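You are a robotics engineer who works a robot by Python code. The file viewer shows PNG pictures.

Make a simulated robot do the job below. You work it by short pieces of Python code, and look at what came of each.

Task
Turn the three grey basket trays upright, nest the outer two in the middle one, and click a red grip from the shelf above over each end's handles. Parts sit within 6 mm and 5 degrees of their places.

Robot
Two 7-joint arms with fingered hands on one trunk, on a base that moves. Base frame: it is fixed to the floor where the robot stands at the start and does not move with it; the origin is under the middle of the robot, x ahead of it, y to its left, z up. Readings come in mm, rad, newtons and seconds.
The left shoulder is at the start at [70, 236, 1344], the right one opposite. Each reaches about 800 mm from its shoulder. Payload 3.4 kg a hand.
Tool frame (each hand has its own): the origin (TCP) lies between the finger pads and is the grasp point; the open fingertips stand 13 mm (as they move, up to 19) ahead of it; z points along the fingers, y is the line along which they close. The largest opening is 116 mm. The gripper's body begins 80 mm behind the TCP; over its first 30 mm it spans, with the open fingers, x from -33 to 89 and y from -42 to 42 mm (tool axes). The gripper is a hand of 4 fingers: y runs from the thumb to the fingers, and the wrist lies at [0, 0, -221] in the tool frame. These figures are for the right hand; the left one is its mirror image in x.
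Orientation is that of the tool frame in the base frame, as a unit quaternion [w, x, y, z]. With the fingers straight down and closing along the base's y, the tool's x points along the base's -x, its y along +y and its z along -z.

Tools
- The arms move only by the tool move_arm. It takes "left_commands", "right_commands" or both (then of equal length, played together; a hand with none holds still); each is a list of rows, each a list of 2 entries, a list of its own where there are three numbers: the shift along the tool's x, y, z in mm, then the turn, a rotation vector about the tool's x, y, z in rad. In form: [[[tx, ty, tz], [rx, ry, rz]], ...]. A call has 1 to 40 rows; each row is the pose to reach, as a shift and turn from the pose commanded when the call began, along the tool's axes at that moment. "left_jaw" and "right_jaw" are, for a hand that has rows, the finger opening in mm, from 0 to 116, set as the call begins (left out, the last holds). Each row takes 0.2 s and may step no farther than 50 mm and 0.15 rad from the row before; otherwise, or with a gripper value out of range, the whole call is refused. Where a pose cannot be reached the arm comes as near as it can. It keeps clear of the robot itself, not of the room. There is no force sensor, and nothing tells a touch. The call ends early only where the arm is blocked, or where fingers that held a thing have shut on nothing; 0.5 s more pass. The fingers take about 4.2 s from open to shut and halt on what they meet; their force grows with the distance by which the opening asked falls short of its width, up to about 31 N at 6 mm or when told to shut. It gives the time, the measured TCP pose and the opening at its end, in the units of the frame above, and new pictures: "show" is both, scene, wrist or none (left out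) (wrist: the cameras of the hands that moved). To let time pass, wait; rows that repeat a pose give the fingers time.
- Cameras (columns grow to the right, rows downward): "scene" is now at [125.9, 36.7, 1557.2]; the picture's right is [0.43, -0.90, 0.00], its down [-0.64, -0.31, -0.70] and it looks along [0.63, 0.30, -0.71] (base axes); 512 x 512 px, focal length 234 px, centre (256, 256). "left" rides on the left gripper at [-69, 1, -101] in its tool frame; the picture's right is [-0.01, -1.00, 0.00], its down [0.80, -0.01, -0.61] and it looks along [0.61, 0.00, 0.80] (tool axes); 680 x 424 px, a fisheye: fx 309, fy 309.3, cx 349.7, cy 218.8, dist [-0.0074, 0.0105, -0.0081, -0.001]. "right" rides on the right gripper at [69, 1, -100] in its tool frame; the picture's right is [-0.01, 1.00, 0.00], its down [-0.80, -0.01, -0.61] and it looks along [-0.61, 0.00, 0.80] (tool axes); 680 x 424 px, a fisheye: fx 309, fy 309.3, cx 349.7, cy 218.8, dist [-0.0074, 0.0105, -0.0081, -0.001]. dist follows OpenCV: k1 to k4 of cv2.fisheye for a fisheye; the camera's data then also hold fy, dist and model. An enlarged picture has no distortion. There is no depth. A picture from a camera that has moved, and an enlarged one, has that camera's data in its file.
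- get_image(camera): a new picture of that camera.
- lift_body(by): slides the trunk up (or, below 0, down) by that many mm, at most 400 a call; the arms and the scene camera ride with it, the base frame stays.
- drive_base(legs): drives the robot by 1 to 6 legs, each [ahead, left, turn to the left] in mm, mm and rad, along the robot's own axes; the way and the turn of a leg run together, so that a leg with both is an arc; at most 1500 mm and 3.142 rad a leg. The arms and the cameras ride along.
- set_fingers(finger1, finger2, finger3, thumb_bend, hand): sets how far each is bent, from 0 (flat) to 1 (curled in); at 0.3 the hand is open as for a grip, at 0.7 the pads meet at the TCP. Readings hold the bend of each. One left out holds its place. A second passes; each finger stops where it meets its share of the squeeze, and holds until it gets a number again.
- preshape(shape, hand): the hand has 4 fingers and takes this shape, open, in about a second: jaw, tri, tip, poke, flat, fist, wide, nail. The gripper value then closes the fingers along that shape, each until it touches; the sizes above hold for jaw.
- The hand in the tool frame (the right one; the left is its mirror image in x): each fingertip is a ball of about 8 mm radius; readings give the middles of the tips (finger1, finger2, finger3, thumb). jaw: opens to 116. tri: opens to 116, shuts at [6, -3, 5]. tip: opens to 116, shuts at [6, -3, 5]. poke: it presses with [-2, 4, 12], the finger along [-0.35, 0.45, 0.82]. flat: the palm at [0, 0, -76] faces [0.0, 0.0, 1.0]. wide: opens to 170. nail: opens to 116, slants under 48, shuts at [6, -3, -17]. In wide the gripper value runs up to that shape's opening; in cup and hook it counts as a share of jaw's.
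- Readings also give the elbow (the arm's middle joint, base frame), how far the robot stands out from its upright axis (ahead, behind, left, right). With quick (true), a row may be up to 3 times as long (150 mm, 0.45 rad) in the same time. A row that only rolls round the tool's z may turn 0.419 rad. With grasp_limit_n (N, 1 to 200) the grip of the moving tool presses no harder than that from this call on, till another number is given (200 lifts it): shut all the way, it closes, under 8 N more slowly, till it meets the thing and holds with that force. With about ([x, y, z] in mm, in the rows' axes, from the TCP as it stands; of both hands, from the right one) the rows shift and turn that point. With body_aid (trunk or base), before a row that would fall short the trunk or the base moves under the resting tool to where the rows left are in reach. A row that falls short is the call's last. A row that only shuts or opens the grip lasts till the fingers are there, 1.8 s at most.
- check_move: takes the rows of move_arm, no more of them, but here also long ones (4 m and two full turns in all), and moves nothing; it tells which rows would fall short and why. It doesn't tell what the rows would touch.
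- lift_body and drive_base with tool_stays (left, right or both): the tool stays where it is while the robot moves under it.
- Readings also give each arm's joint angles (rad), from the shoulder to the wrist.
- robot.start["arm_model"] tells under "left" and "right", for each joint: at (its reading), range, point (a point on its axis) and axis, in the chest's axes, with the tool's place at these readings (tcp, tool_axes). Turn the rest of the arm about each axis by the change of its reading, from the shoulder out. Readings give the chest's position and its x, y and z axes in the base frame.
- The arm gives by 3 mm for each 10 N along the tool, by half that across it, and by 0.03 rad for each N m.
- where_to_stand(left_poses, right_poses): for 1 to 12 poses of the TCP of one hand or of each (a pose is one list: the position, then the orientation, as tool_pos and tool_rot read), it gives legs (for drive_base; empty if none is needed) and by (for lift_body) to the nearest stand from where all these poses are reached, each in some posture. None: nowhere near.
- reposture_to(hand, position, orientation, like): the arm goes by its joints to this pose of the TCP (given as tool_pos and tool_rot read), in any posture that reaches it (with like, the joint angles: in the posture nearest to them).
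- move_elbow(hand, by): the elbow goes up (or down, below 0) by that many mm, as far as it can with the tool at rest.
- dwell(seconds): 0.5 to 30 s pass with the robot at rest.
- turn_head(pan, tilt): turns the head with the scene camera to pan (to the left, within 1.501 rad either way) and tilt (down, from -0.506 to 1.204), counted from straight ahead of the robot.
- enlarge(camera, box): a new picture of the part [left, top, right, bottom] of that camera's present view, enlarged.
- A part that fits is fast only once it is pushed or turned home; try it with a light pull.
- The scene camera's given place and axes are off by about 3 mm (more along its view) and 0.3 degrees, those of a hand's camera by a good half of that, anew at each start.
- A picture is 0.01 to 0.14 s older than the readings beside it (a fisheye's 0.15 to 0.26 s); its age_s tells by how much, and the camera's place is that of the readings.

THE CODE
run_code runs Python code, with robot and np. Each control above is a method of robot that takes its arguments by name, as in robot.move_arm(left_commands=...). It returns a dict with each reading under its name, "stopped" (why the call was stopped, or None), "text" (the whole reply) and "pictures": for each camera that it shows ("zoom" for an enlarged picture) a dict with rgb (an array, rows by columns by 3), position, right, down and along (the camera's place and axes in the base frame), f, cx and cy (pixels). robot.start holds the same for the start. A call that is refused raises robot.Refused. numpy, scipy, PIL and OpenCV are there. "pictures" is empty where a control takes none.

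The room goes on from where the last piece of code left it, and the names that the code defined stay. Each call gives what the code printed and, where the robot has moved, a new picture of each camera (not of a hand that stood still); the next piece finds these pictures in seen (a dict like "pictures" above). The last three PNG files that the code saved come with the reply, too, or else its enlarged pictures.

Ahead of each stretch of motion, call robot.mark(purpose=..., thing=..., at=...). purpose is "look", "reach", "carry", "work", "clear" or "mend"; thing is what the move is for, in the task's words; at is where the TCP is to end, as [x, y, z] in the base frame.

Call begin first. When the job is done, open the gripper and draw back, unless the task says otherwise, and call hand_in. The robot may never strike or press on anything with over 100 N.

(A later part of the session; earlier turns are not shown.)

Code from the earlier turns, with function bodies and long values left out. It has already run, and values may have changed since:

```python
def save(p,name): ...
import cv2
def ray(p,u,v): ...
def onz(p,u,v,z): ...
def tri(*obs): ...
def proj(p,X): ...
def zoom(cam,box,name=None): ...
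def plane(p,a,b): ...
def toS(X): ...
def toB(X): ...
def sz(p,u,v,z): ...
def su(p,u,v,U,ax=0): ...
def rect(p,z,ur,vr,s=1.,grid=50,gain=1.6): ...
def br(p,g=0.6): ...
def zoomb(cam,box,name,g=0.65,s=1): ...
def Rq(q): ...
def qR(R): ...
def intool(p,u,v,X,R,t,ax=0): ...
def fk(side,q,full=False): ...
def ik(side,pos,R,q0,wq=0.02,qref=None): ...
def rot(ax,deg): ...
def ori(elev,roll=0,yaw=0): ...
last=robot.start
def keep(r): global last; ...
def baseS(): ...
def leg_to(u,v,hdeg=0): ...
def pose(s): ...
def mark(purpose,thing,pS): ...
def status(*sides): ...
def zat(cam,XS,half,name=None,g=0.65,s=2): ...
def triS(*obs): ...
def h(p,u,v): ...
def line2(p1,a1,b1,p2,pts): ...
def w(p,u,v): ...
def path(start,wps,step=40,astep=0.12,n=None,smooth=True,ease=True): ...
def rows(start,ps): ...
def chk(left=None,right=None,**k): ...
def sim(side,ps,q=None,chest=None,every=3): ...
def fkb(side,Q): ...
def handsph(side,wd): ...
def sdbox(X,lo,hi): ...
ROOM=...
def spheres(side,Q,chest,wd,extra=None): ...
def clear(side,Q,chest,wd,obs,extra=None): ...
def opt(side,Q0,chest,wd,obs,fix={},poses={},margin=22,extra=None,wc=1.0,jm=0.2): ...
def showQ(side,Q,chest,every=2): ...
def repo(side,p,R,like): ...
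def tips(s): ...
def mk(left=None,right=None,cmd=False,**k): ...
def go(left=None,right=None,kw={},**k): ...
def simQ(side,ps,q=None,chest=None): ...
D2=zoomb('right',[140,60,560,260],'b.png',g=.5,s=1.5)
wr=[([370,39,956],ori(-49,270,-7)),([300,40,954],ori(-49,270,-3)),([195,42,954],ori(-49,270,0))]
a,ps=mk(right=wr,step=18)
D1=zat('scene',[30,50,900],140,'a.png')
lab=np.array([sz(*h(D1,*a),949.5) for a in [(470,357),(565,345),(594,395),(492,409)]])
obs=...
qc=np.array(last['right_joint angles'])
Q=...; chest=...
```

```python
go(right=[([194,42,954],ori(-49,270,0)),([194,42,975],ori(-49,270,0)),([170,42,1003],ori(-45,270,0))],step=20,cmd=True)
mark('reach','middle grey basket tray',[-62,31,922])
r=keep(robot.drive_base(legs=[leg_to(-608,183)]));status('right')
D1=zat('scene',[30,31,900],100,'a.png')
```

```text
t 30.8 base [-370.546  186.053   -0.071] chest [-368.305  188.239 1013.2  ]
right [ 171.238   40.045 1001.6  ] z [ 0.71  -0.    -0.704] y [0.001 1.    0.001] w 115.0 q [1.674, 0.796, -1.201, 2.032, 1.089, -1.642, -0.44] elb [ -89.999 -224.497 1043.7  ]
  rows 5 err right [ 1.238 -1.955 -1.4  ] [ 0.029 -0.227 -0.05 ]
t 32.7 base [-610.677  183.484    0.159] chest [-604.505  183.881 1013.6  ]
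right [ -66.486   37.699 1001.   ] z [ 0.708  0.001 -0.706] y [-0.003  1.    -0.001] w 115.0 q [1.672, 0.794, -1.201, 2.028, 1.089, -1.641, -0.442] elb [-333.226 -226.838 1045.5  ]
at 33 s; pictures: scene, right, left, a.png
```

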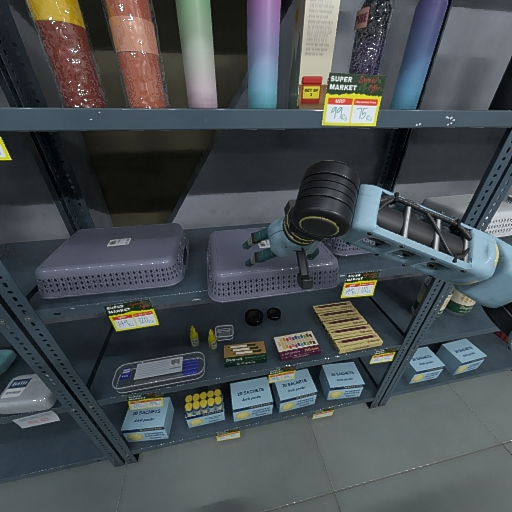

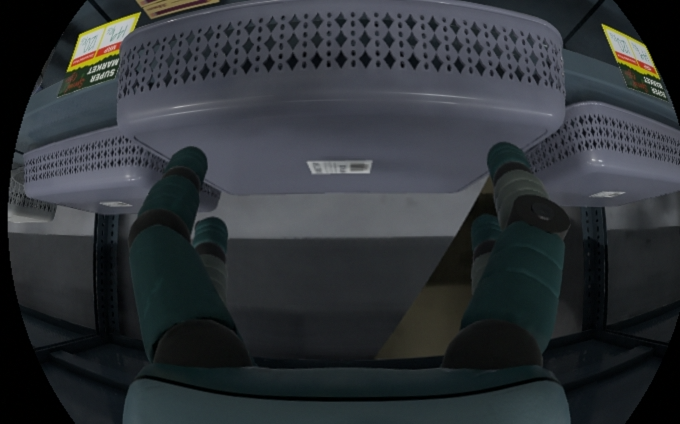

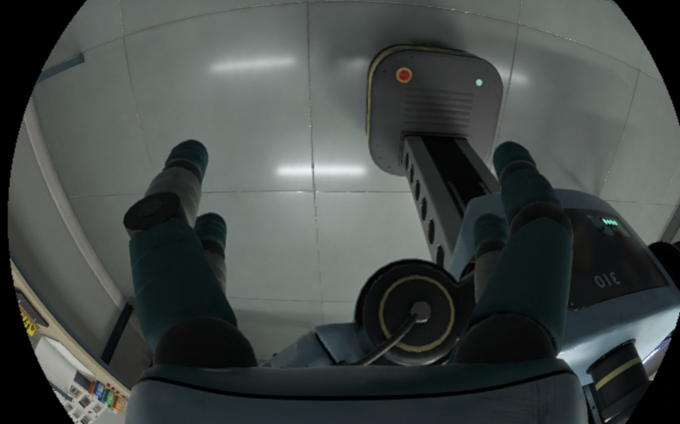

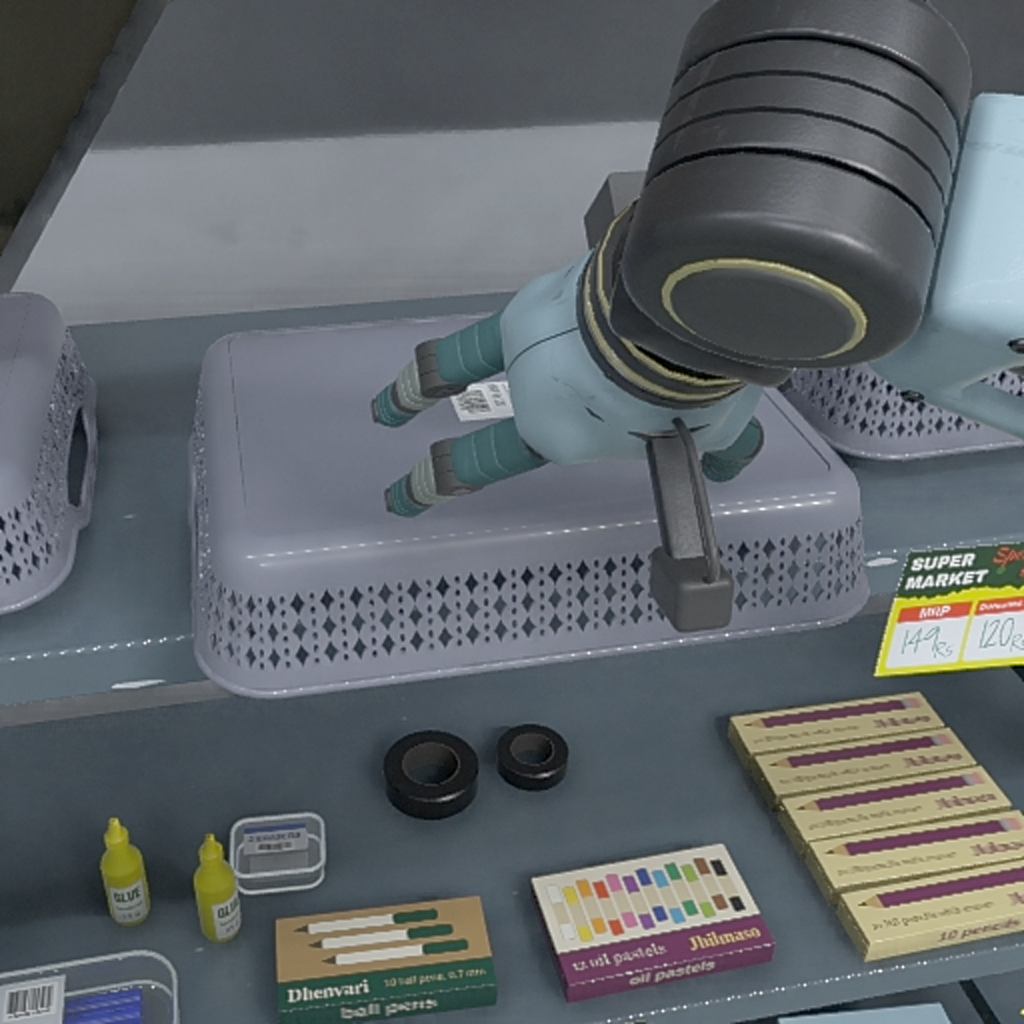

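```python
W=seen['right']
print('label',[sz(W,*a,949.5).round(1) for a in [(306,161),(373,160),(370,173),(311,174)]])
print('rim',sz(*h(D1,290,692),884),sz(*h(D1,810,623),884))
D2=zoomb('right',[230,0,470,200],'a.png',g=.5,s=1.5)
chest=toS(last['chest position']);qa=np.array(last['right_joint angles'])
obs['tray']=([-74,-137,882],[190,199,953])
B=(np.array([-87,31,852]),ori(70,180))
qb=ik('right',B[0]-chest,B[1],np.array([.6,.4,-1.2,1.2,-2.1,-1.75,-.8]))[0]
Q0=np.linspace(qa,qb,18);Q0[:,3]+=.7*np.sin(np.linspace(0,np.pi,18));Q0[:,0]-=.5*np.sin(np.linspace(0,np.pi,18))
Q,c=opt('right',Q0,chest,100,obs,fix={0:qa},poses={17:B},jm=.15,margin=30);print(c,clear('right',Q,chest,100,obs));showQ('right',Q,chest)
def orth(R): u,_,v=np.linalg.svd(R);return u@v
def Q2wp(side,Q,chest,end=None):
    p,R,_=fkb(side,Q);L=[(p[i]+chest,orth(R[i])) for i in range(1,len(Q))]
    if end is not None: L[-1]=end
    return L
wr=Q2wp('right',Q,chest,B);chk(right=wr,step=30,astep=.125)
```

```text
label [array([ 37.1,   4.8, 949.5]), array([ 36.2,  55.8, 949.5]), array([ 71.7,  55.6, 949.5]), array([ 73.3,   4. , 949.5])]
rim [-67.597 155.722 884.   ] [-67.484 -90.458 884.   ]
2.0940057630451183 {'shelf': 22, 'tray': 28}
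0 [ -69.   34. 1009.] el,yaw -44 0 x [-0.7   0.   -0.72] [ 1.68  0.79 -1.2   2.03  1.09 -1.64 -0.44] elb [-328. -230. 1047.]
2 [-126.   60.  957.] el,yaw -38 -3 x [-0.62 -0.14 -0.78] [ 1.46  0.74 -1.17  2.34  0.8  -1.82 -0.35] elb [-318. -219. 1001.]
4 [-129.   69.  896.] el,yaw -32 -7 x [-0.54 -0.19 -0.82] [ 1.2   0.68 -1.26  2.4   0.37 -1.88 -0.37] elb [-319. -205.  940.]
6 [-123.   62.  865.] el,yaw -21 -11 x [-0.39 -0.28 -0.88] [ 0.98  0.66 -1.35  2.37 -0.11 -1.87 -0.49] elb [-339. -198.  889.]
8 [-113.   49.  857.] el,yaw -7 -17 x [-0.24 -0.41 -0.88] [ 0.83  0.62 -1.4   2.25 -0.55 -1.85 -0.6 ] elb [-357. -189.  856.]
10 [-103.   40.  853.] el,yaw 8 -22 x [-0.1  -0.57 -0.82] [ 0.73  0.56 -1.43  2.05 -0.93 -1.81 -0.67] elb [-369. -175.  832.]
12 [-98.  35. 851.] el,yaw 26 -26 x [ 0.   -0.74 -0.67] [ 0.67  0.5  -1.45  1.8  -1.27 -1.79 -0.69] elb [-376. -161.  817.]
14 [-97.  33. 850.] el,yaw 44 -25 x [ 0.05 -0.9  -0.44] [ 0.66  0.45 -1.45  1.5  -1.56 -1.8  -0.69] elb [-376. -147.  811.]
16 [-94.  32. 850.] el,yaw 62 -15 x [ 0.03 -0.99 -0.15] [ 0.69  0.4  -1.45  1.19 -1.82 -1.84 -0.68] elb [-367. -134.  813.]
17 [-88.  31. 852.] el,yaw 70 0 x [ 0. -1. -0.] [ 0.72  0.38 -1.44  1.02 -1.94 -1.86 -0.67] elb [-359. -127.  817.]
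[23] every row is in reach
right fingertips at the last pose, as now bent (base frame): [[412.0, 155.0, 836.0], [401.0, 192.0, 836.0], [283.0, 151.0, 880.0], [296.0, 115.0, 880.0]]
at 33 s; pictures: scene, a.png
```

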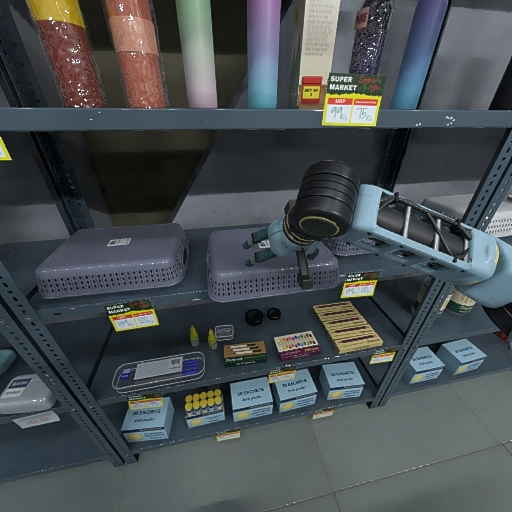

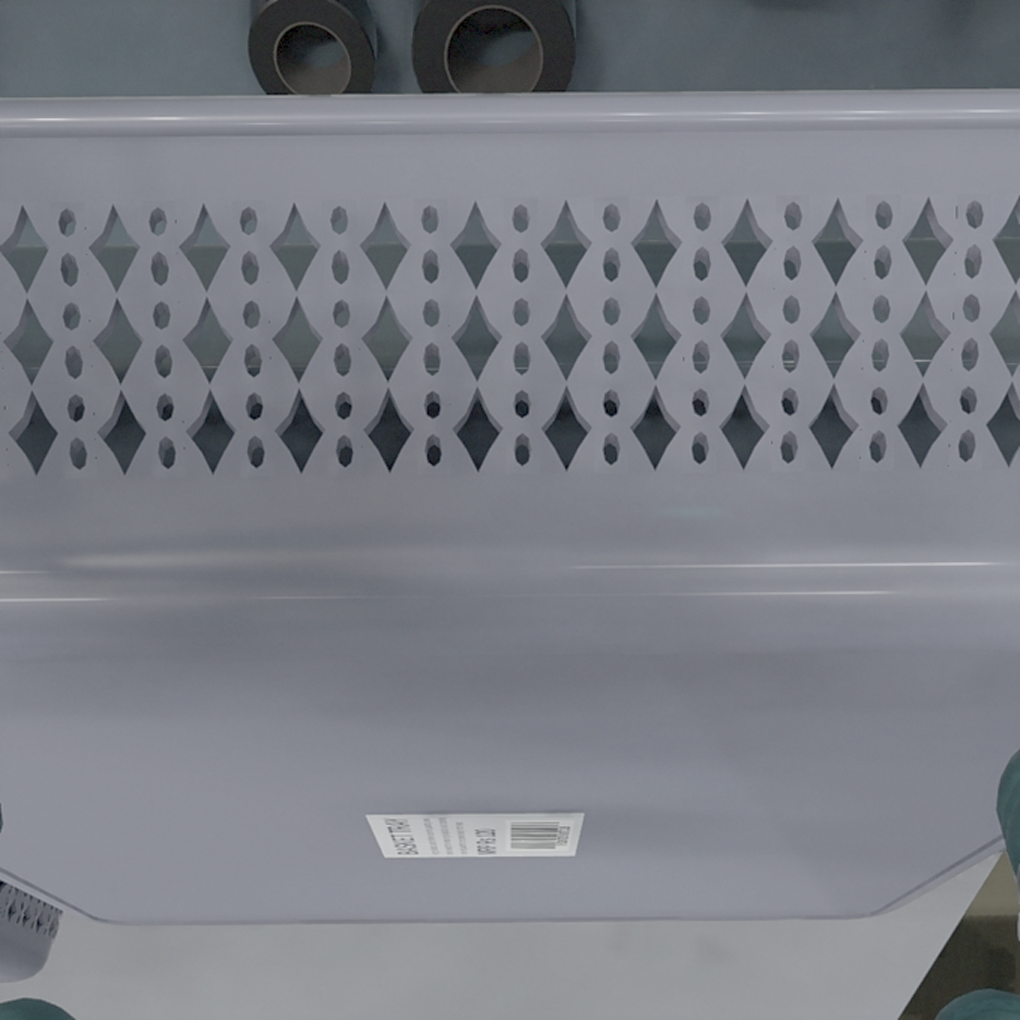

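```python
Wfront=D2
go(right=wr,step=30,astep=.125,kw=dict(right_jaw=34))
print(last['right_fingertips'],last['right_bend'])
D1=zat('scene',[-70,31,860],70,'a.png');D2=zoomb('right',[200,40,500,340],'b.png',g=.6,s=1.5)
```

```text
t 37.7 base [-610.771  183.517    0.159] chest [-607.335  185.182 1013.3  ]
right [-89.446  30.111 854.   ] z [0.343 0.    0.939] y [ 0.939  0.    -0.343] w 34.3 q [0.773, 0.396, -1.532, 1.04, -1.869, -1.895, -0.688] elb [-354.737 -128.436  823.7  ]
  rows 23 err right [-2.446 -0.889  2.   ] [0.002 0.058 0.018]
[[19.2, 25.0, 4.9], [-18.9, 24.9, 5.9], [-18.9, -24.6, 5.5], [19.4, -25.0, 3.5]] [0.58, 0.59, 0.59, 0.58]
at 38 s; pictures: scene, right, a.png, b.png
```

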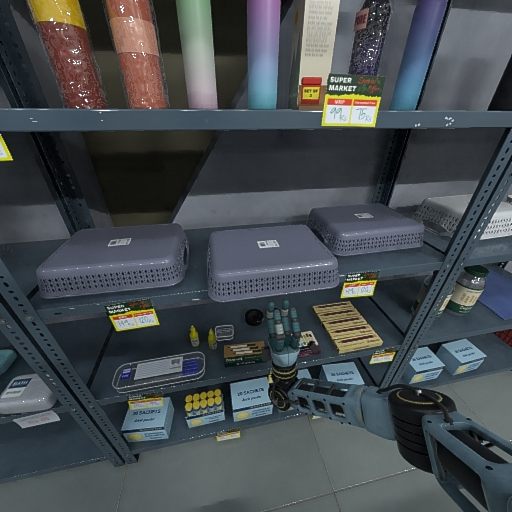

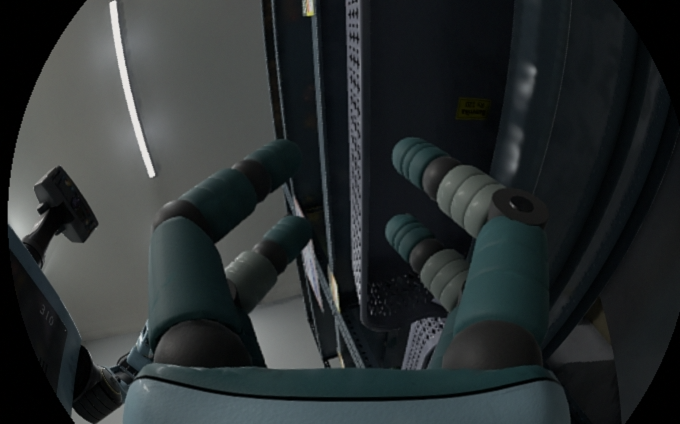

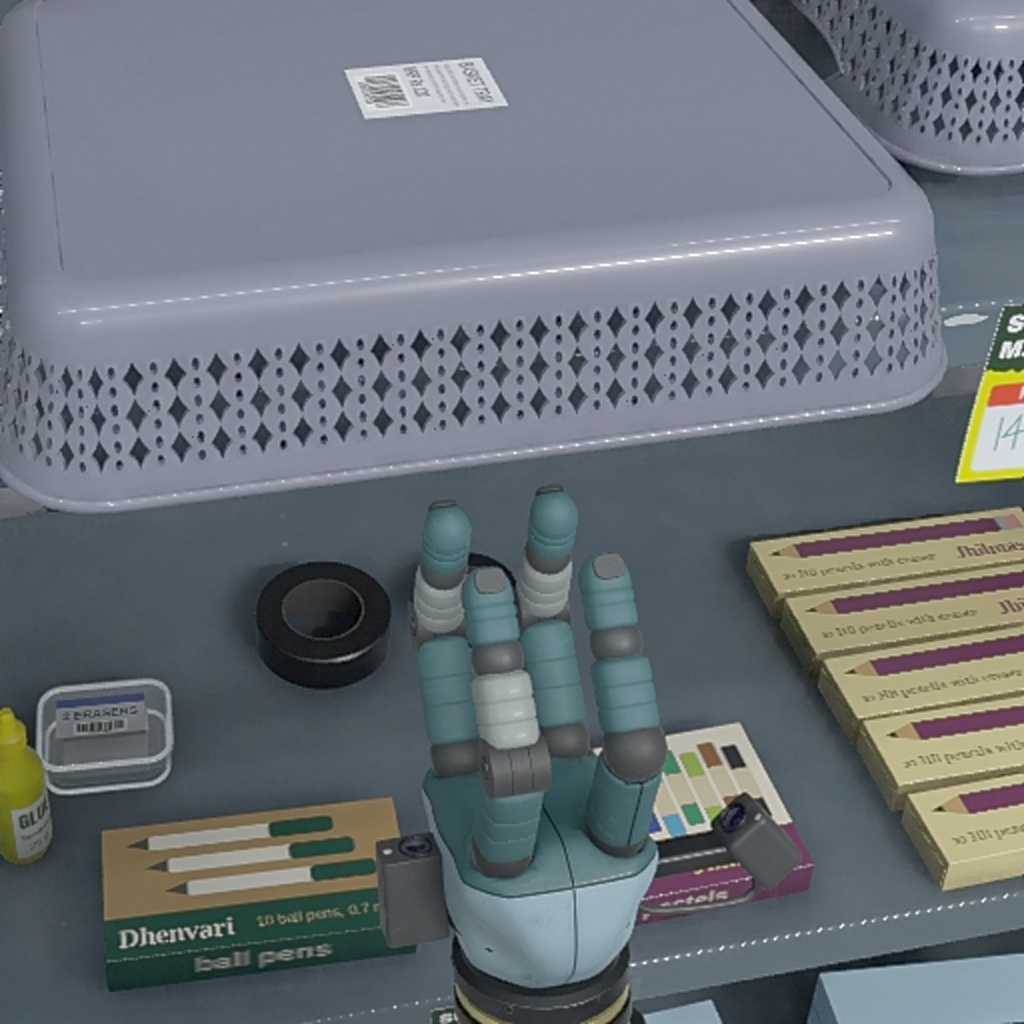

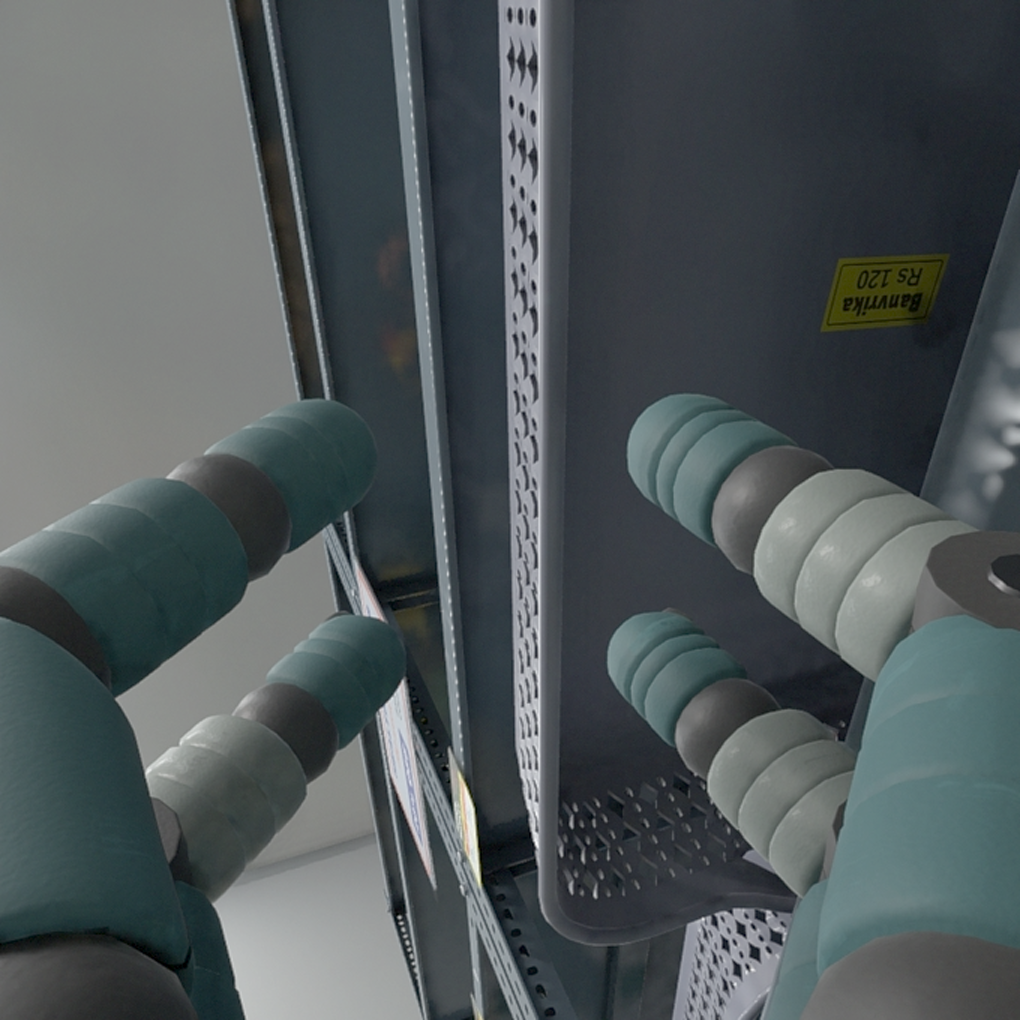

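```python
def line3(p1,a1,b1,p2,pts,s1=1.5,s2=1.5):
    n,c=plane(p1,np.array(a1)/s1,np.array(b1)/s1);out=[]
    for a in pts:
        o,d=ray(p2,a[0]/s2,a[1]/s2);out.append(toS(o+d*(c-n@o)/(n@d)))
    return np.array(out).round(1).tolist()
print('rim outer',line3(Wfront,(20,97),(1000,89),D2,[(541,50),(540,800)]))
print('holes rim side',line3(Wfront,(24,205),(928,197),D2,[(538,160),(536,700)]))
print('holes base side',line3(Wfront,(37,474),(921,467),D2,[(508,140),(520,700)]))
print('rim inner',sz(*w(D2,572,50),882),sz(*w(D2,558,800),882))
print('shelf lip',su(*w(D2,1015,180),832,2),su(*w(D2,930,500),832,2),sz(*w(D2,1015,180),863))
lab=np.array([sz(*h(D1,*a),949.5) for a in [(344,69),(482,57),(509,106),(363,120)]]);print(lab,lab.mean(0))
print([sz(*w(D2,*a),946).round(1) for a in [(837,257),(950,254),(927,325),(820,332)]])
```

```text
rim outer [[-70.8, -29.7, 887.7], [-69.5, 122.7, 886.3]]
holes rim side [[-66.5, -14.6, 899.3], [-65.9, 101.2, 898.6]]
holes base side [[-59.2, -12.9, 933.5], [-57.6, 132.7, 932.1]]
rim inner [-68.688 -29.958 882.   ] [-66.556 119.201 882.   ]
shelf lip [-40.229 -20.408 832.   ] [-37.258  17.541 832.   ] [ -5.495 -13.291 863.   ]
[[ 78.636  56.585 949.5  ]
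 [ 78.1     3.92  949.5  ]
 [ 39.984   4.391 949.5  ]
 [ 40.112  57.513 949.5  ]] [ 59.208  30.602 949.5  ]
[array([ 35.2,  20.1, 946. ]), array([ 72.6,  22.8, 946. ]), array([ 71.8,  41.8, 946. ]), array([ 34.9,  39.3, 946. ])]
at 38 s; pictures: none, as the robot has not moved
```

```python
wr=[([-71,30,880],ori(73,180)),([-60.5,30,921],ori(76,180))]
chk(right=wr,step=18)
go(right=wr,step=18)
def grip(side,wd,n=1,**kw):
    r=keep(robot.move_arm(**{side+'_commands':[[[0,0,0],[0,0,0]]]*n,side+'_jaw':wd},**kw));status(side);print(last[side+'_fingertips'],last[side+'_bend']);return r
grip('right',0)
D1=zat('scene',[-20,31,900],85,'a.png');D2=zoomb('right',[200,40,500,340],'b.png',g=.6,s=1.5)
```

```text
[6] every row is in reach
right fingertips at the last pose, as now bent (base frame): [[404.0, 153.0, 919.0], [392.0, 188.0, 919.0], [347.0, 173.0, 931.0], [358.0, 137.0, 930.0]]
t 39.5 base [-610.771  183.517    0.159] chest [-607.24   185.149 1013.2  ]
right [-59.613  30.972 919.6  ] z [0.24  0.002 0.971] y [ 0.971  0.    -0.24 ] w 34.3 q [0.866, 0.391, -1.419, 1.037, -1.93, -1.81, -0.661] elb [-335.156 -130.578  844.5  ]
  rows 6 err right [ 0.887  0.972 -1.4  ] [-0.126 -0.136  0.059]
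t 41.6 base [-610.866  183.55     0.159] chest [-607.429  185.214 1013.2  ]
right [-59.929  30.976 920.   ] z [0.239 0.007 0.971] y [ 0.971 -0.002 -0.239] w 1.2 q [0.866, 0.393, -1.419, 1.04, -1.93, -1.808, -0.663] elb [-336.724 -132.045  846.6  ]
[[19.3, 6.0, 3.1], [-19.1, 6.4, 4.5], [-19.4, -5.6, 3.8], [17.9, -7.4, 3.0]] [0.71, 0.71, 0.71, 0.69]
at 42 s; pictures: scene, right, a.png, b.png
```

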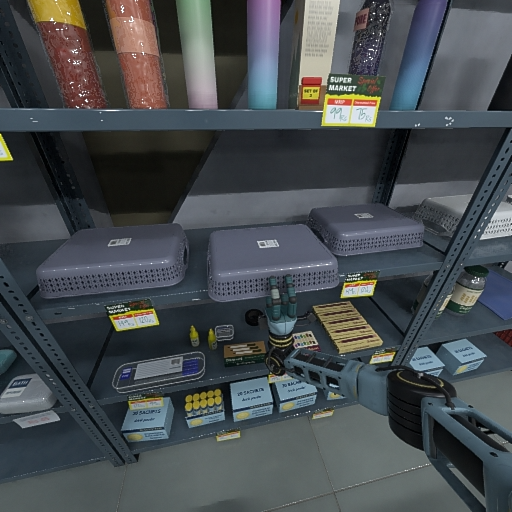

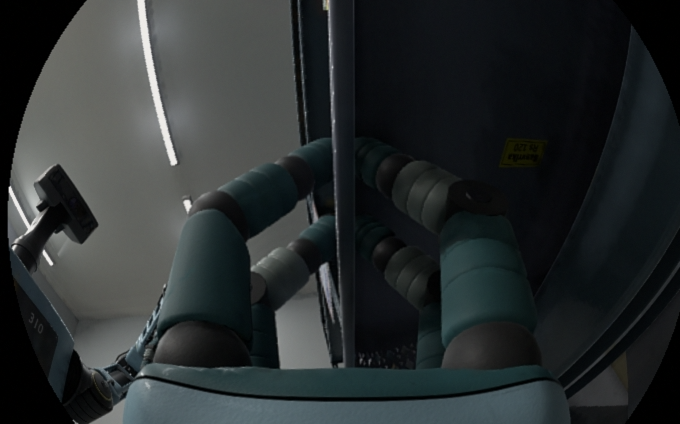

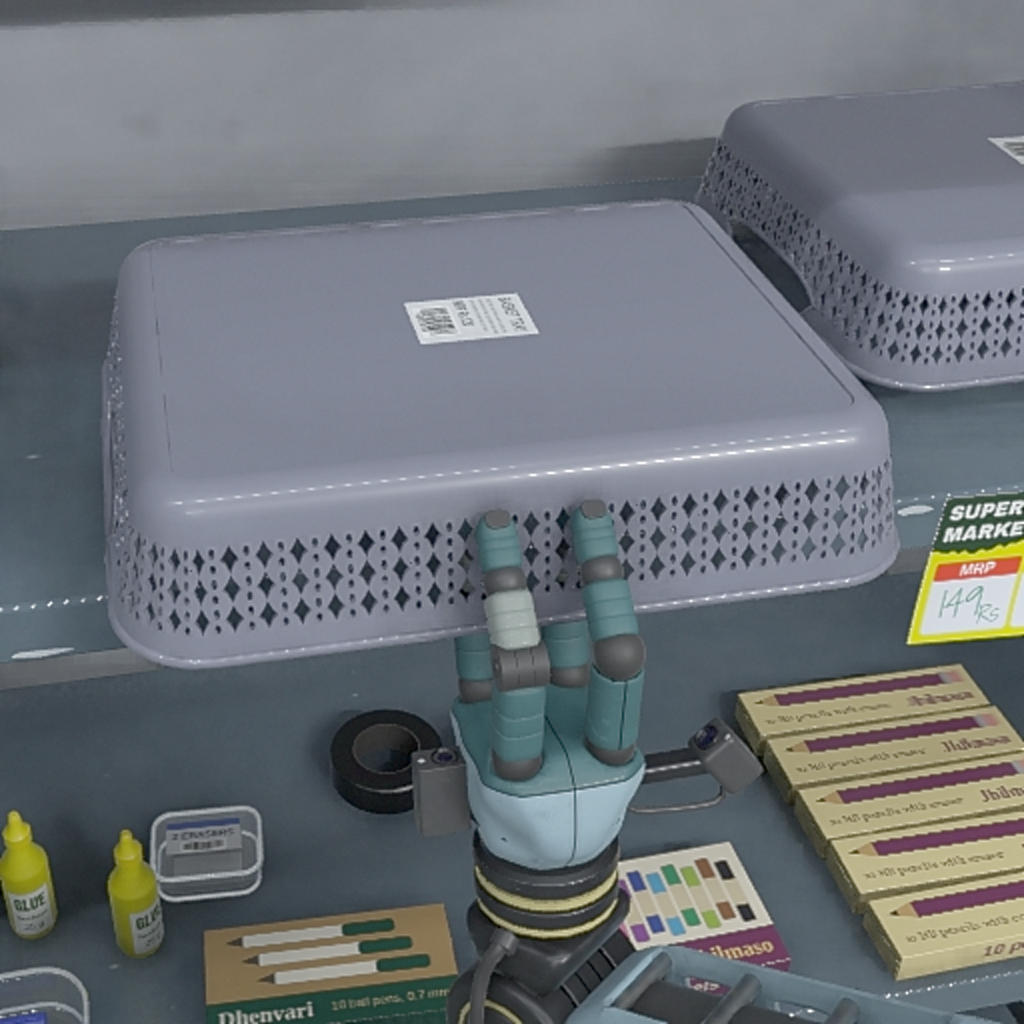

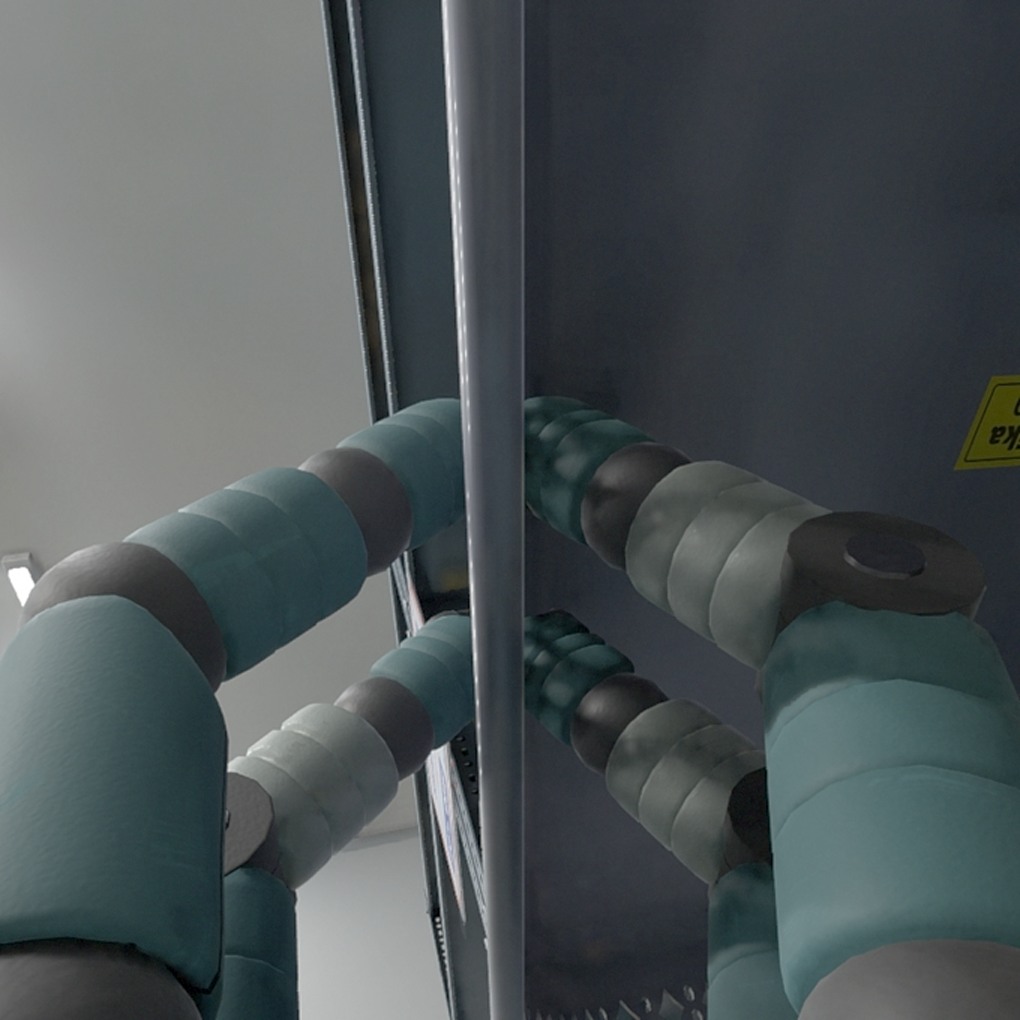

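```python
mark('carry','middle grey basket tray',[-75,30,1015])
wr=[([-75,30,1015],ori(78,180))]
go(right=wr,step=18)
print(last['right_fingertips'],last['right_bend'])
D1=zat('scene',[-20,31,960],95,'a.png');D2=zoomb('right',[200,40,500,340],'b.png',g=.6,s=1.5)
```

```text
t 43.5 base [-610.771  183.517    0.159] chest [-606.99   184.956 1013.1  ]
right [ -75.615   28.484 1015.7  ] z [ 0.215 -0.007  0.976] y [ 0.977  0.004 -0.215] w 1.6 q [0.941, 0.583, -1.351, 1.447, -1.904, -1.632, -0.838] elb [-338.806 -179.804  875.6  ]
  rows 7 err right [-0.615 -1.516  0.7  ] [0.467 0.438 0.128]
[[18.6, 4.9, 3.5], [-18.5, 4.8, 3.8], [-19.1, -7.1, 5.5], [19.5, -8.4, 2.7]] [0.72, 0.72, 0.7, 0.69]
at 44 s; pictures: scene, right, a.png, b.png
```

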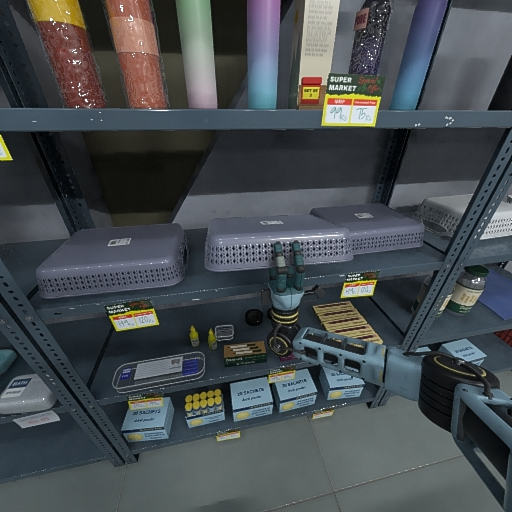

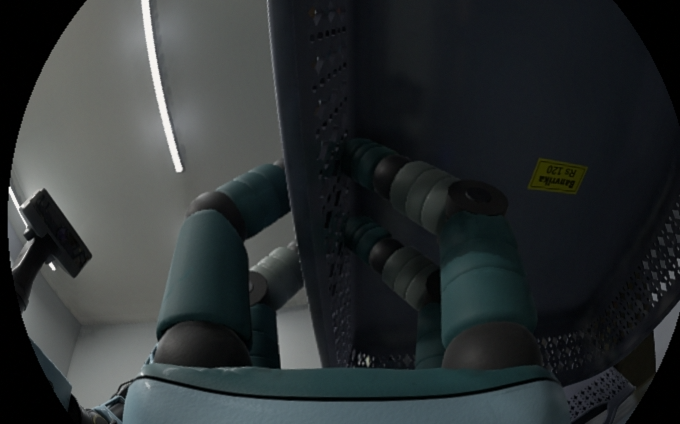

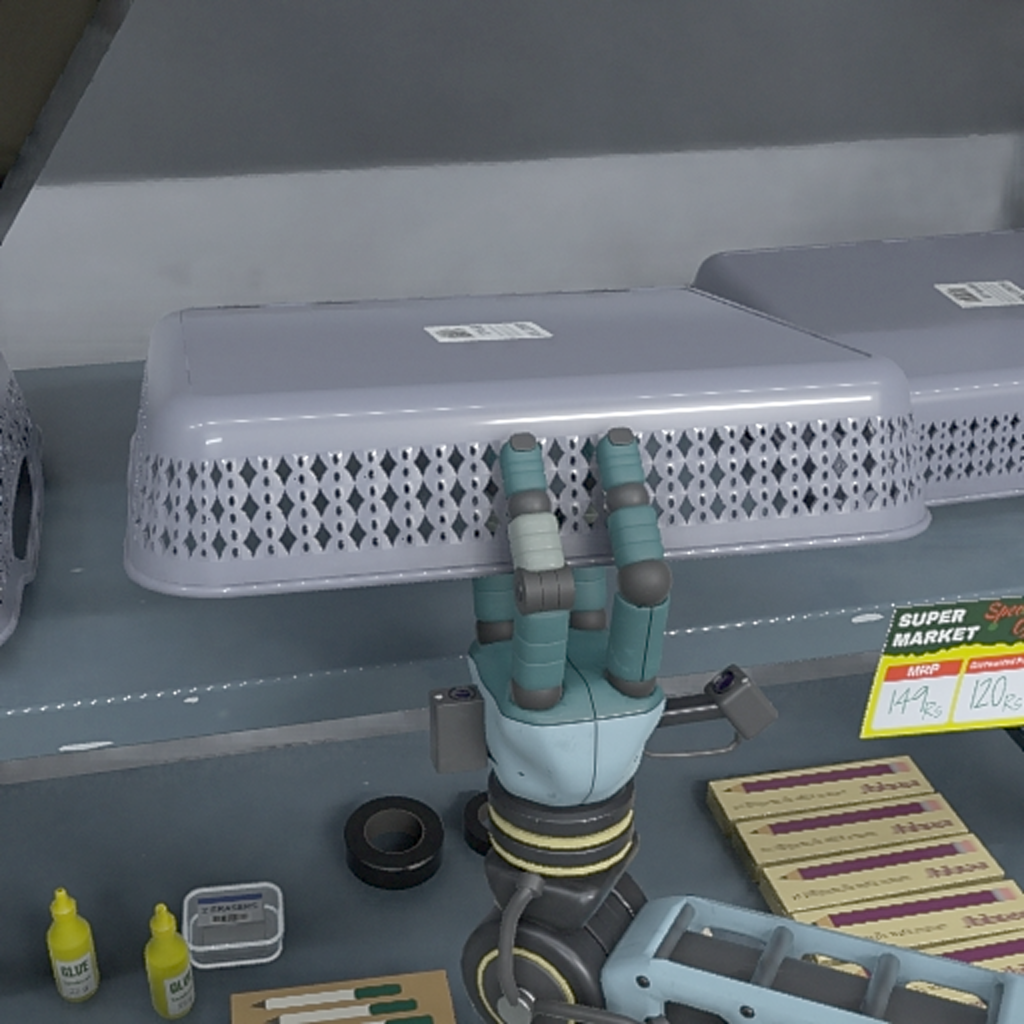

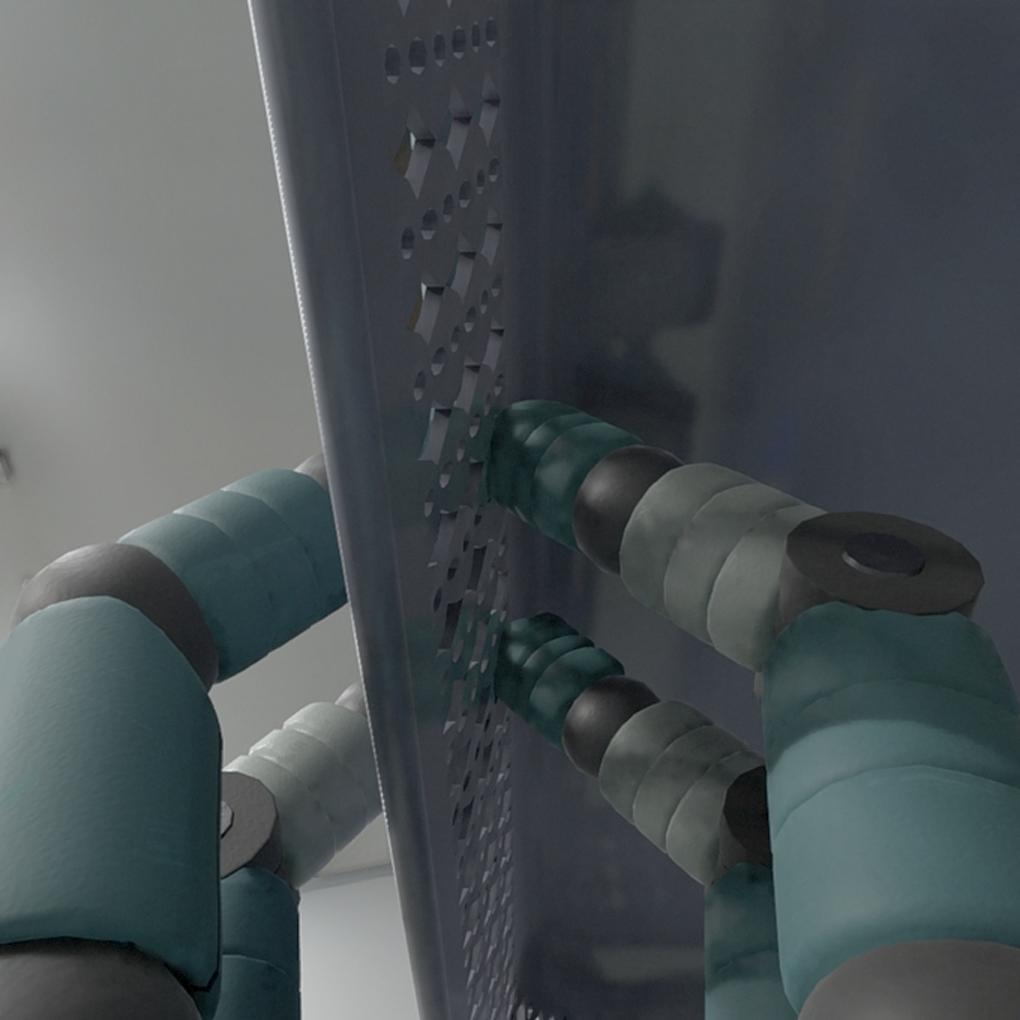

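```python
def rrect(a,b,r,z,n=10):
    L=[]
    for cx,cy,a0 in ((a-r,b-r,0),(-(a-r),b-r,90),(-(a-r),-(b-r),180),(a-r,-(b-r),270)):
        t=np.radians(np.linspace(a0,a0+90,n));L.append(np.stack([cx+r*np.cos(t),cy+r*np.sin(t),np.full(n,z)],1))
    P=np.vstack(L+[L[0][:1]]);out=[]
    for i in range(len(P)-1):
        k=max(1,int(np.linalg.norm(P[i+1]-P[i])/6));out+=list(np.linspace(P[i],P[i+1],k,endpoint=False))
    return np.array(out)
RIM=rrect(128.5,165,38,65.);hh=np.interp(np.abs(RIM[:,0]),[0,28,62,200],[19,19,0,0])*(np.abs(RIM[:,1])>160);RIM[:,2]+=hh;RIM[:,1]+=np.sign(RIM[:,1])*hh*.2
BASE=rrect(99,135,6,0.)
TRAY=np.vstack([RIM,BASE,rrect(19,26,.1,.5,2)])
def overlay(p,XS,name,s=2,g=.6):
    im=cv2.resize(br(p,g),None,fx=s,fy=s,interpolation=cv2.INTER_CUBIC)
    for X,col in zip(XS,[(255,255,0),(0,255,0),(255,0,255),(0,255,255)]):
        for u,v in proj(p,toB(X))*s:
            if abs(u)<5000 and abs(v)<5000: cv2.circle(im,(int(round(u)),int(round(v))),1,col,-1)
    save(im,name)
PIN=np.array([-117.5,0,25.]) # pinch point in tray frame (near wall)
def heldtray(side,pitch,up):
    p,R=pose(side);pin=p+4*R[:,2];Rt=rot('y',pitch)@(np.eye(3) if up else rot('x',180))
    return pin-Rt@PIN,Rt
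for a in (10,14,18,22,26,30):
    c,Rt=heldtray('right',a,False);X=TRAY@Rt.T+c
    print(a,proj(D1,toB(c))*2,proj(seen['right'],toB(c+Rt@[0,0,3.5])),X[:,2].min())
c,Rt=heldtray('right',19,False);overlay(seen['right'],[TRAY@Rt.T+c],'a.png',1.5,.5);overlay(D1,[TRAY@Rt.T+c],'b.png')
```

```text
10 [[485.623 316.256]] [[558.65  170.162]] 936.9079655547187
14 [[484.982 333.408]] [[568.105 177.719]] 921.281377844107
18 [[484.667 350.778]] [[577.275 185.851]] 905.5455519446219
22 [[484.671 368.323]] [[586.118 194.593]] 890.3654170496793
26 [[484.989 386.003]] [[594.585 203.986]] 875.8149292505855
30 [[485.615 403.778]] [[602.619 214.071]] 861.9649770612876
at 44 s; pictures: a.png, b.png
```

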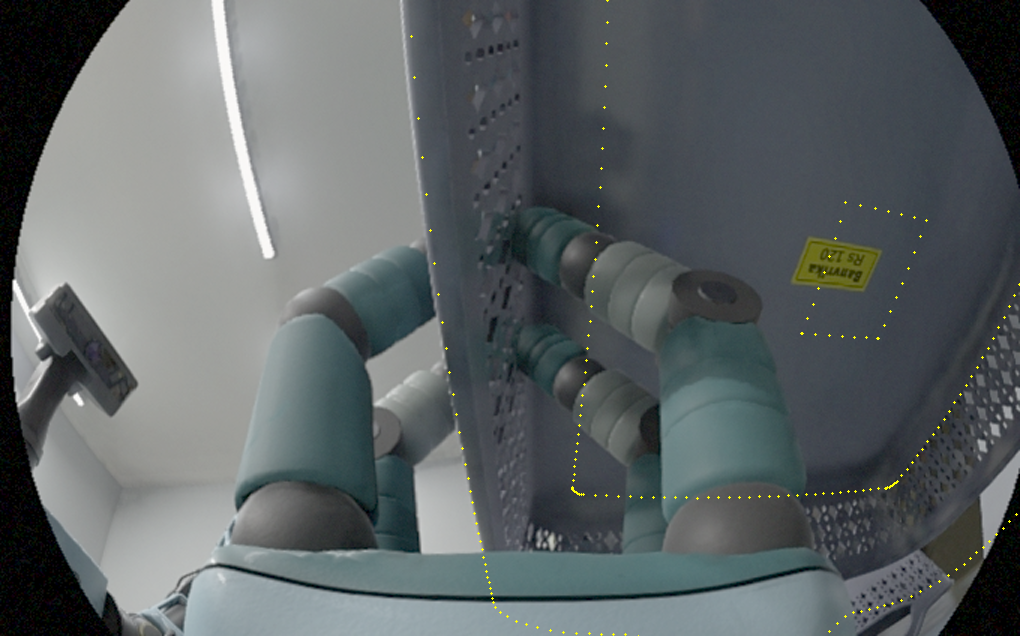

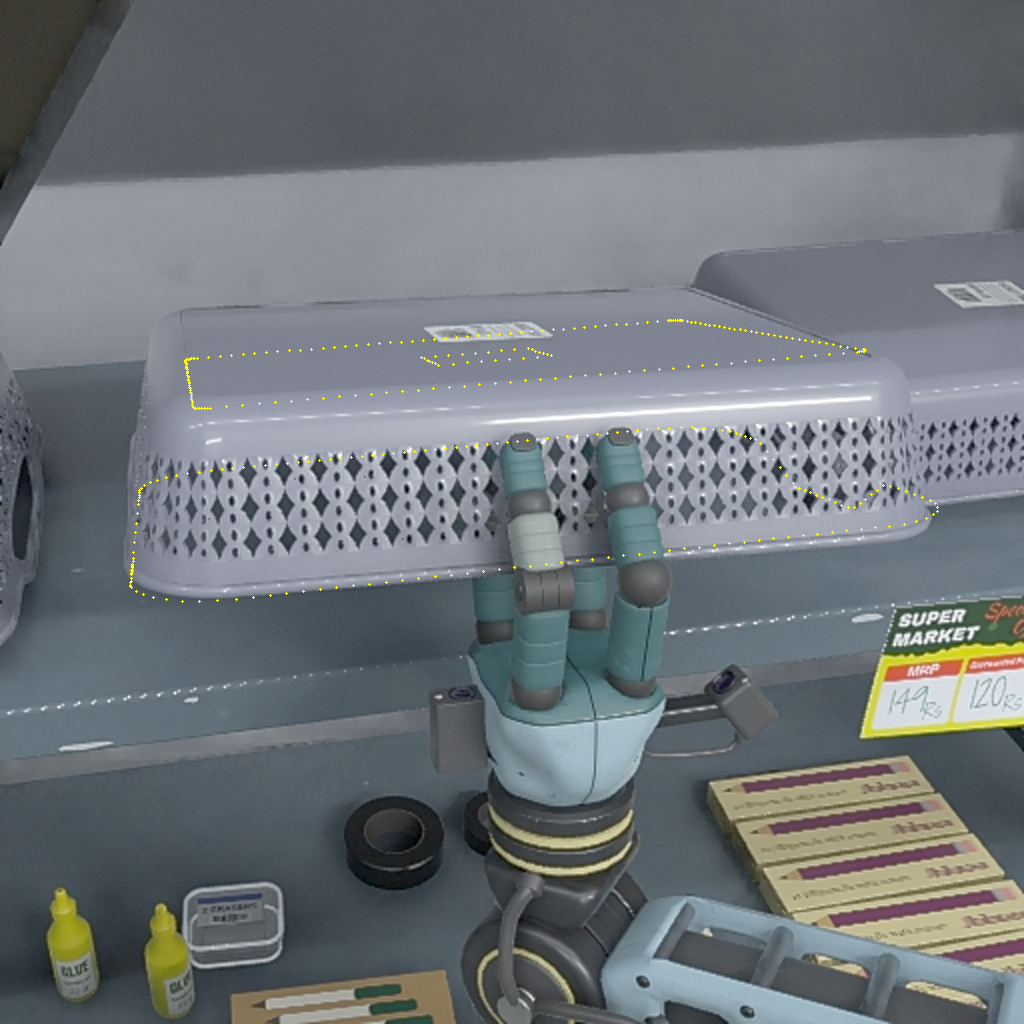

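```python
print('behind',[sz(seen['left'],*a,0).round() for a in [(330,332),(250,340),(225,300),(82,60)]])
save(br(seen['left']),'a.png')
def trayext(side,pitches,up):
    p,R=pose(side);L=[]
    for a in pitches:
        c,Rt=heldtray(side,a,up)
        for x,y in ((100,137),(100,-137),(-100,137),(-100,-137),(100,0),(0,140),(0,-140)):
            L.append(np.r_[R.T@(c+Rt@np.array([x,y,40.])-p),42])
    return np.array(L)
EX=trayext('right',(14,-12),False)
chest0=toS(last['chest position']);qa=np.array(last['right_joint angles']);p0,Rr=pose('right')
ob={k:v for k,v in obs.items() if k!='tray'}
for back in (0,120,190):
    chest=chest0-[back,0,0]
    E=(np.array([-50-back,31,985.]),ori(-63,0))
    wp=[([-290+0*back,31-130*np.sin(a),1015-60*a/np.pi],rot('x',np.degrees(a))@ori(78-15*a/np.pi,180)) for a in np.linspace(.3,np.pi-.3,6)]+[E]
    ps=path((p0-[back,0,0],Rr),wp,n=21,ease=False);Q0=np.vstack([qa,simQ('right',ps,qa,chest)])
    Q,c=opt('right',Q0,chest,0,ob,fix={0:qa},poses={21:E},jm=.15,margin=25,extra=EX);print(back,c,clear('right',Q,chest,0,ob,EX));showQ('right',Q,chest)
```

```text
behind [array([-2215.,   587.,     0.]), array([-2402.,  1223.,     0.]), array([-1888.,  1279.,     0.]), array([-281., 1722.,    0.])]
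sim short 62.229902006042614
0 5.057346874168151 {'upper': 21, 'shelf': 23, 'tagU': 27, 'trayL': 24, 'trayR': 21, 'trunk': 13}
0 [ -82.   32. 1018.] el,yaw 78 -2 x [ 0.02 -1.   -0.01] [ 0.94  0.57 -1.36  1.46 -1.91 -1.63 -0.83] elb [-337. -177.  874.]
2 [-124.   23. 1034.] el,yaw 69 -45 x [ 0.19 -0.93 -0.31] [ 0.85  0.56 -1.28  1.7  -1.81 -1.71 -0.8 ] elb [-348. -173.  857.]
4 [-170.   27. 1041.] el,yaw 58 -49 x [ 0.37 -0.77 -0.52] [ 0.76  0.53 -1.25  1.95 -1.77 -1.75 -0.76] elb [-360. -168.  839.]
6 [-199.   12. 1045.] el,yaw 40 -49 x [ 0.44 -0.47 -0.77] [ 0.66  0.44 -1.17  2.17 -1.67 -1.82 -0.73] elb [-372. -145.  815.]
8 [-207.    1. 1030.] el,yaw 25 -47 x [ 0.4  -0.2  -0.89] [ 0.54  0.34 -1.09  2.3  -1.59 -1.85 -0.68] elb [-390. -119.  792.]
10 [-208.    3. 1001.] el,yaw 13 -44 x [ 0.35  0.05 -0.94] [ 0.41  0.22 -1.03  2.35 -1.54 -1.86 -0.59] elb [-416.  -87.  770.]
12 [-204.   10.  973.] el,yaw 2 -41 x [ 0.3   0.3  -0.91] [ 0.32  0.1  -0.98  2.36 -1.47 -1.85 -0.47] elb [-438.  -55.  757.]
14 [-191.   16.  954.] el,yaw -9 -37 x [ 0.24  0.53 -0.81] [ 0.29  0.02 -0.9   2.39 -1.31 -1.86 -0.35] elb [-445.  -34.  755.]
16 [-162.   16.  946.] el,yaw -18 -32 x [ 0.19  0.72 -0.67] [ 0.34 -0.04 -0.76  2.39 -1.07 -1.88 -0.24] elb [-430.  -23.  763.]
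18 [-105.   22.  929.] el,yaw -33 -24 x [ 0.1   0.9  -0.42] [ 0.44 -0.21 -0.47  2.23 -0.76 -1.88 -0.15] elb [-404.   16.  784.]
20 [-35.  22. 956.] el,yaw -46 -14 x [ 0.03  0.98 -0.2 ] [ 0.79 -0.31 -0.16  1.89 -0.5  -1.96 -0.14] elb [-335.   35.  851.]
21 [-50.  31. 985.] el,yaw -62 0 x [ 0.  1. -0.] [ 1.07 -0.38  0.05  1.67 -0.45 -2.23 -0.11] elb [-302.   48.  916.]
sim short 40.69231768398278
120 4.031996446344981 {'upper': 25, 'shelf': 23, 'tagU': 25, 'tagR': 73, 'trayL': 39, 'trayR': 29, 'trunk': 27}
0 [-199.   25. 1018.] el,yaw 78 -2 x [-0.   -1.   -0.01] [ 0.94  0.58 -1.35  1.45 -1.9  -1.63 -0.84] elb [-458. -179.  875.]
2 [-223.   25. 1030.] el,yaw 71 -49 x [ 0.09 -0.96 -0.28] [ 0.87  0.49 -1.25  1.55 -1.85 -1.71 -0.82] elb [-460. -157.  856.]
4 [-245.   24. 1041.] el,yaw 58 -62 x [ 0.19 -0.83 -0.52] [ 0.8   0.38 -1.16  1.66 -1.8  -1.78 -0.8 ] elb [-462. -130.  838.]
6 [-260.   21. 1043.] el,yaw 43 -64 x [ 0.26 -0.63 -0.73] [ 0.73  0.25 -1.06  1.76 -1.75 -1.82 -0.77] elb [-468.  -97.  820.]
8 [-263.   17. 1031.] el,yaw 28 -61 x [ 0.28 -0.38 -0.88] [ 0.64  0.12 -0.96  1.85 -1.67 -1.84 -0.72] elb [-481.  -63.  804.]
10 [-258.   13. 1015.] el,yaw 14 -57 x [ 0.27 -0.1  -0.96] [ 0.57 -0.   -0.86  1.92 -1.57 -1.83 -0.64] elb [-495.  -30.  794.]
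12 [-246.   10.  997.] el,yaw 0 -52 x [ 0.24  0.18 -0.95] [ 0.52 -0.1  -0.76  1.98 -1.43 -1.82 -0.56] elb [-506.   -4.  790.]
14 [-228.    7.  979.] el,yaw -12 -46 x [ 0.21  0.45 -0.87] [ 0.51 -0.18 -0.65  2.03 -1.25 -1.81 -0.46] elb [-510.   13.  792.]
16 [-202.    6.  961.] el,yaw -23 -38 x [ 0.16  0.68 -0.71] [ 0.53 -0.22 -0.51  2.04 -1.02 -1.8  -0.34] elb [-504.   22.  799.]
18 [-168.    6.  947.] el,yaw -33 -29 x [ 0.1   0.86 -0.5 ] [ 0.62 -0.25 -0.34  1.98 -0.75 -1.82 -0.23] elb [-484.   24.  815.]
20 [-141.   12.  960.] el,yaw -48 -16 x [ 0.04  0.98 -0.21] [ 0.86 -0.3  -0.12  1.8  -0.51 -1.96 -0.14] elb [-444.   32.  865.]
21 [-170.   31.  985.] el,yaw -62 0 x [ 0.  1. -0.] [ 1.07 -0.38  0.06  1.67 -0.45 -2.23 -0.12] elb [-422.   48.  917.]
sim short 35.00359507918535
190 3.8141724287259184 {'upper': 25, 'shelf': 25, 'tagU': 27, 'trayL': 38, 'trayR': 71}
0 [-269.   25. 1018.] el,yaw 78 -2 x [-0.   -1.   -0.01] [ 0.94  0.58 -1.35  1.45 -1.9  -1.63 -0.84] elb [-528. -179.  875.]
2 [-276.   22. 1020.] el,yaw 69 -48 x [ 0.08 -0.95 -0.29] [ 0.89  0.46 -1.28  1.47 -1.8  -1.73 -0.79] elb [-524. -149.  858.]
4 [-281.   20. 1021.] el,yaw 55 -60 x [ 0.15 -0.82 -0.55] [ 0.85  0.34 -1.19  1.51 -1.7  -1.82 -0.73] elb [-521. -118.  845.]
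6 [-283.   18. 1022.] el,yaw 41 -63 x [ 0.2  -0.62 -0.76] [ 0.81  0.22 -1.08  1.56 -1.62 -1.86 -0.67] elb [-522.  -86.  835.]
8 [-274.   16. 1020.] el,yaw 26 -61 x [ 0.23 -0.38 -0.9 ] [ 0.78  0.09 -0.95  1.6  -1.52 -1.86 -0.59] elb [-525.  -55.  829.]
10 [-260.   12. 1013.] el,yaw 12 -59 x [ 0.25 -0.1  -0.96] [ 0.77 -0.02 -0.83  1.62 -1.4  -1.86 -0.5 ] elb [-526.  -26.  830.]
12 [-244.   11. 1004.] el,yaw -2 -56 x [ 0.23  0.19 -0.95] [ 0.77 -0.12 -0.7   1.64 -1.26 -1.86 -0.41] elb [-525.   -2.  836.]
14 [-228.   10.  987.] el,yaw -15 -51 x [ 0.19  0.46 -0.87] [ 0.78 -0.2  -0.56  1.66 -1.1  -1.86 -0.34] elb [-525.   17.  842.]
16 [-210.   10.  970.] el,yaw -28 -44 x [ 0.12  0.68 -0.73] [ 0.8  -0.24 -0.42  1.67 -0.91 -1.85 -0.28] elb [-522.   25.  850.]
18 [-192.    8.  960.] el,yaw -38 -33 x [ 0.07  0.85 -0.52] [ 0.84 -0.25 -0.28  1.69 -0.69 -1.85 -0.21] elb [-515.   24.  859.]
20 [-195.   12.  969.] el,yaw -49 -17 x [ 0.03  0.97 -0.22] [ 0.94 -0.3  -0.08  1.68 -0.5  -1.96 -0.15] elb [-501.   32.  884.]
21 [-239.   31.  985.] el,yaw -63 0 x [ 0.  1. -0.] [ 1.07 -0.39  0.06  1.67 -0.46 -2.23 -0.12] elb [-493.   49.  917.]
at 44 s; pictures: a.png
```

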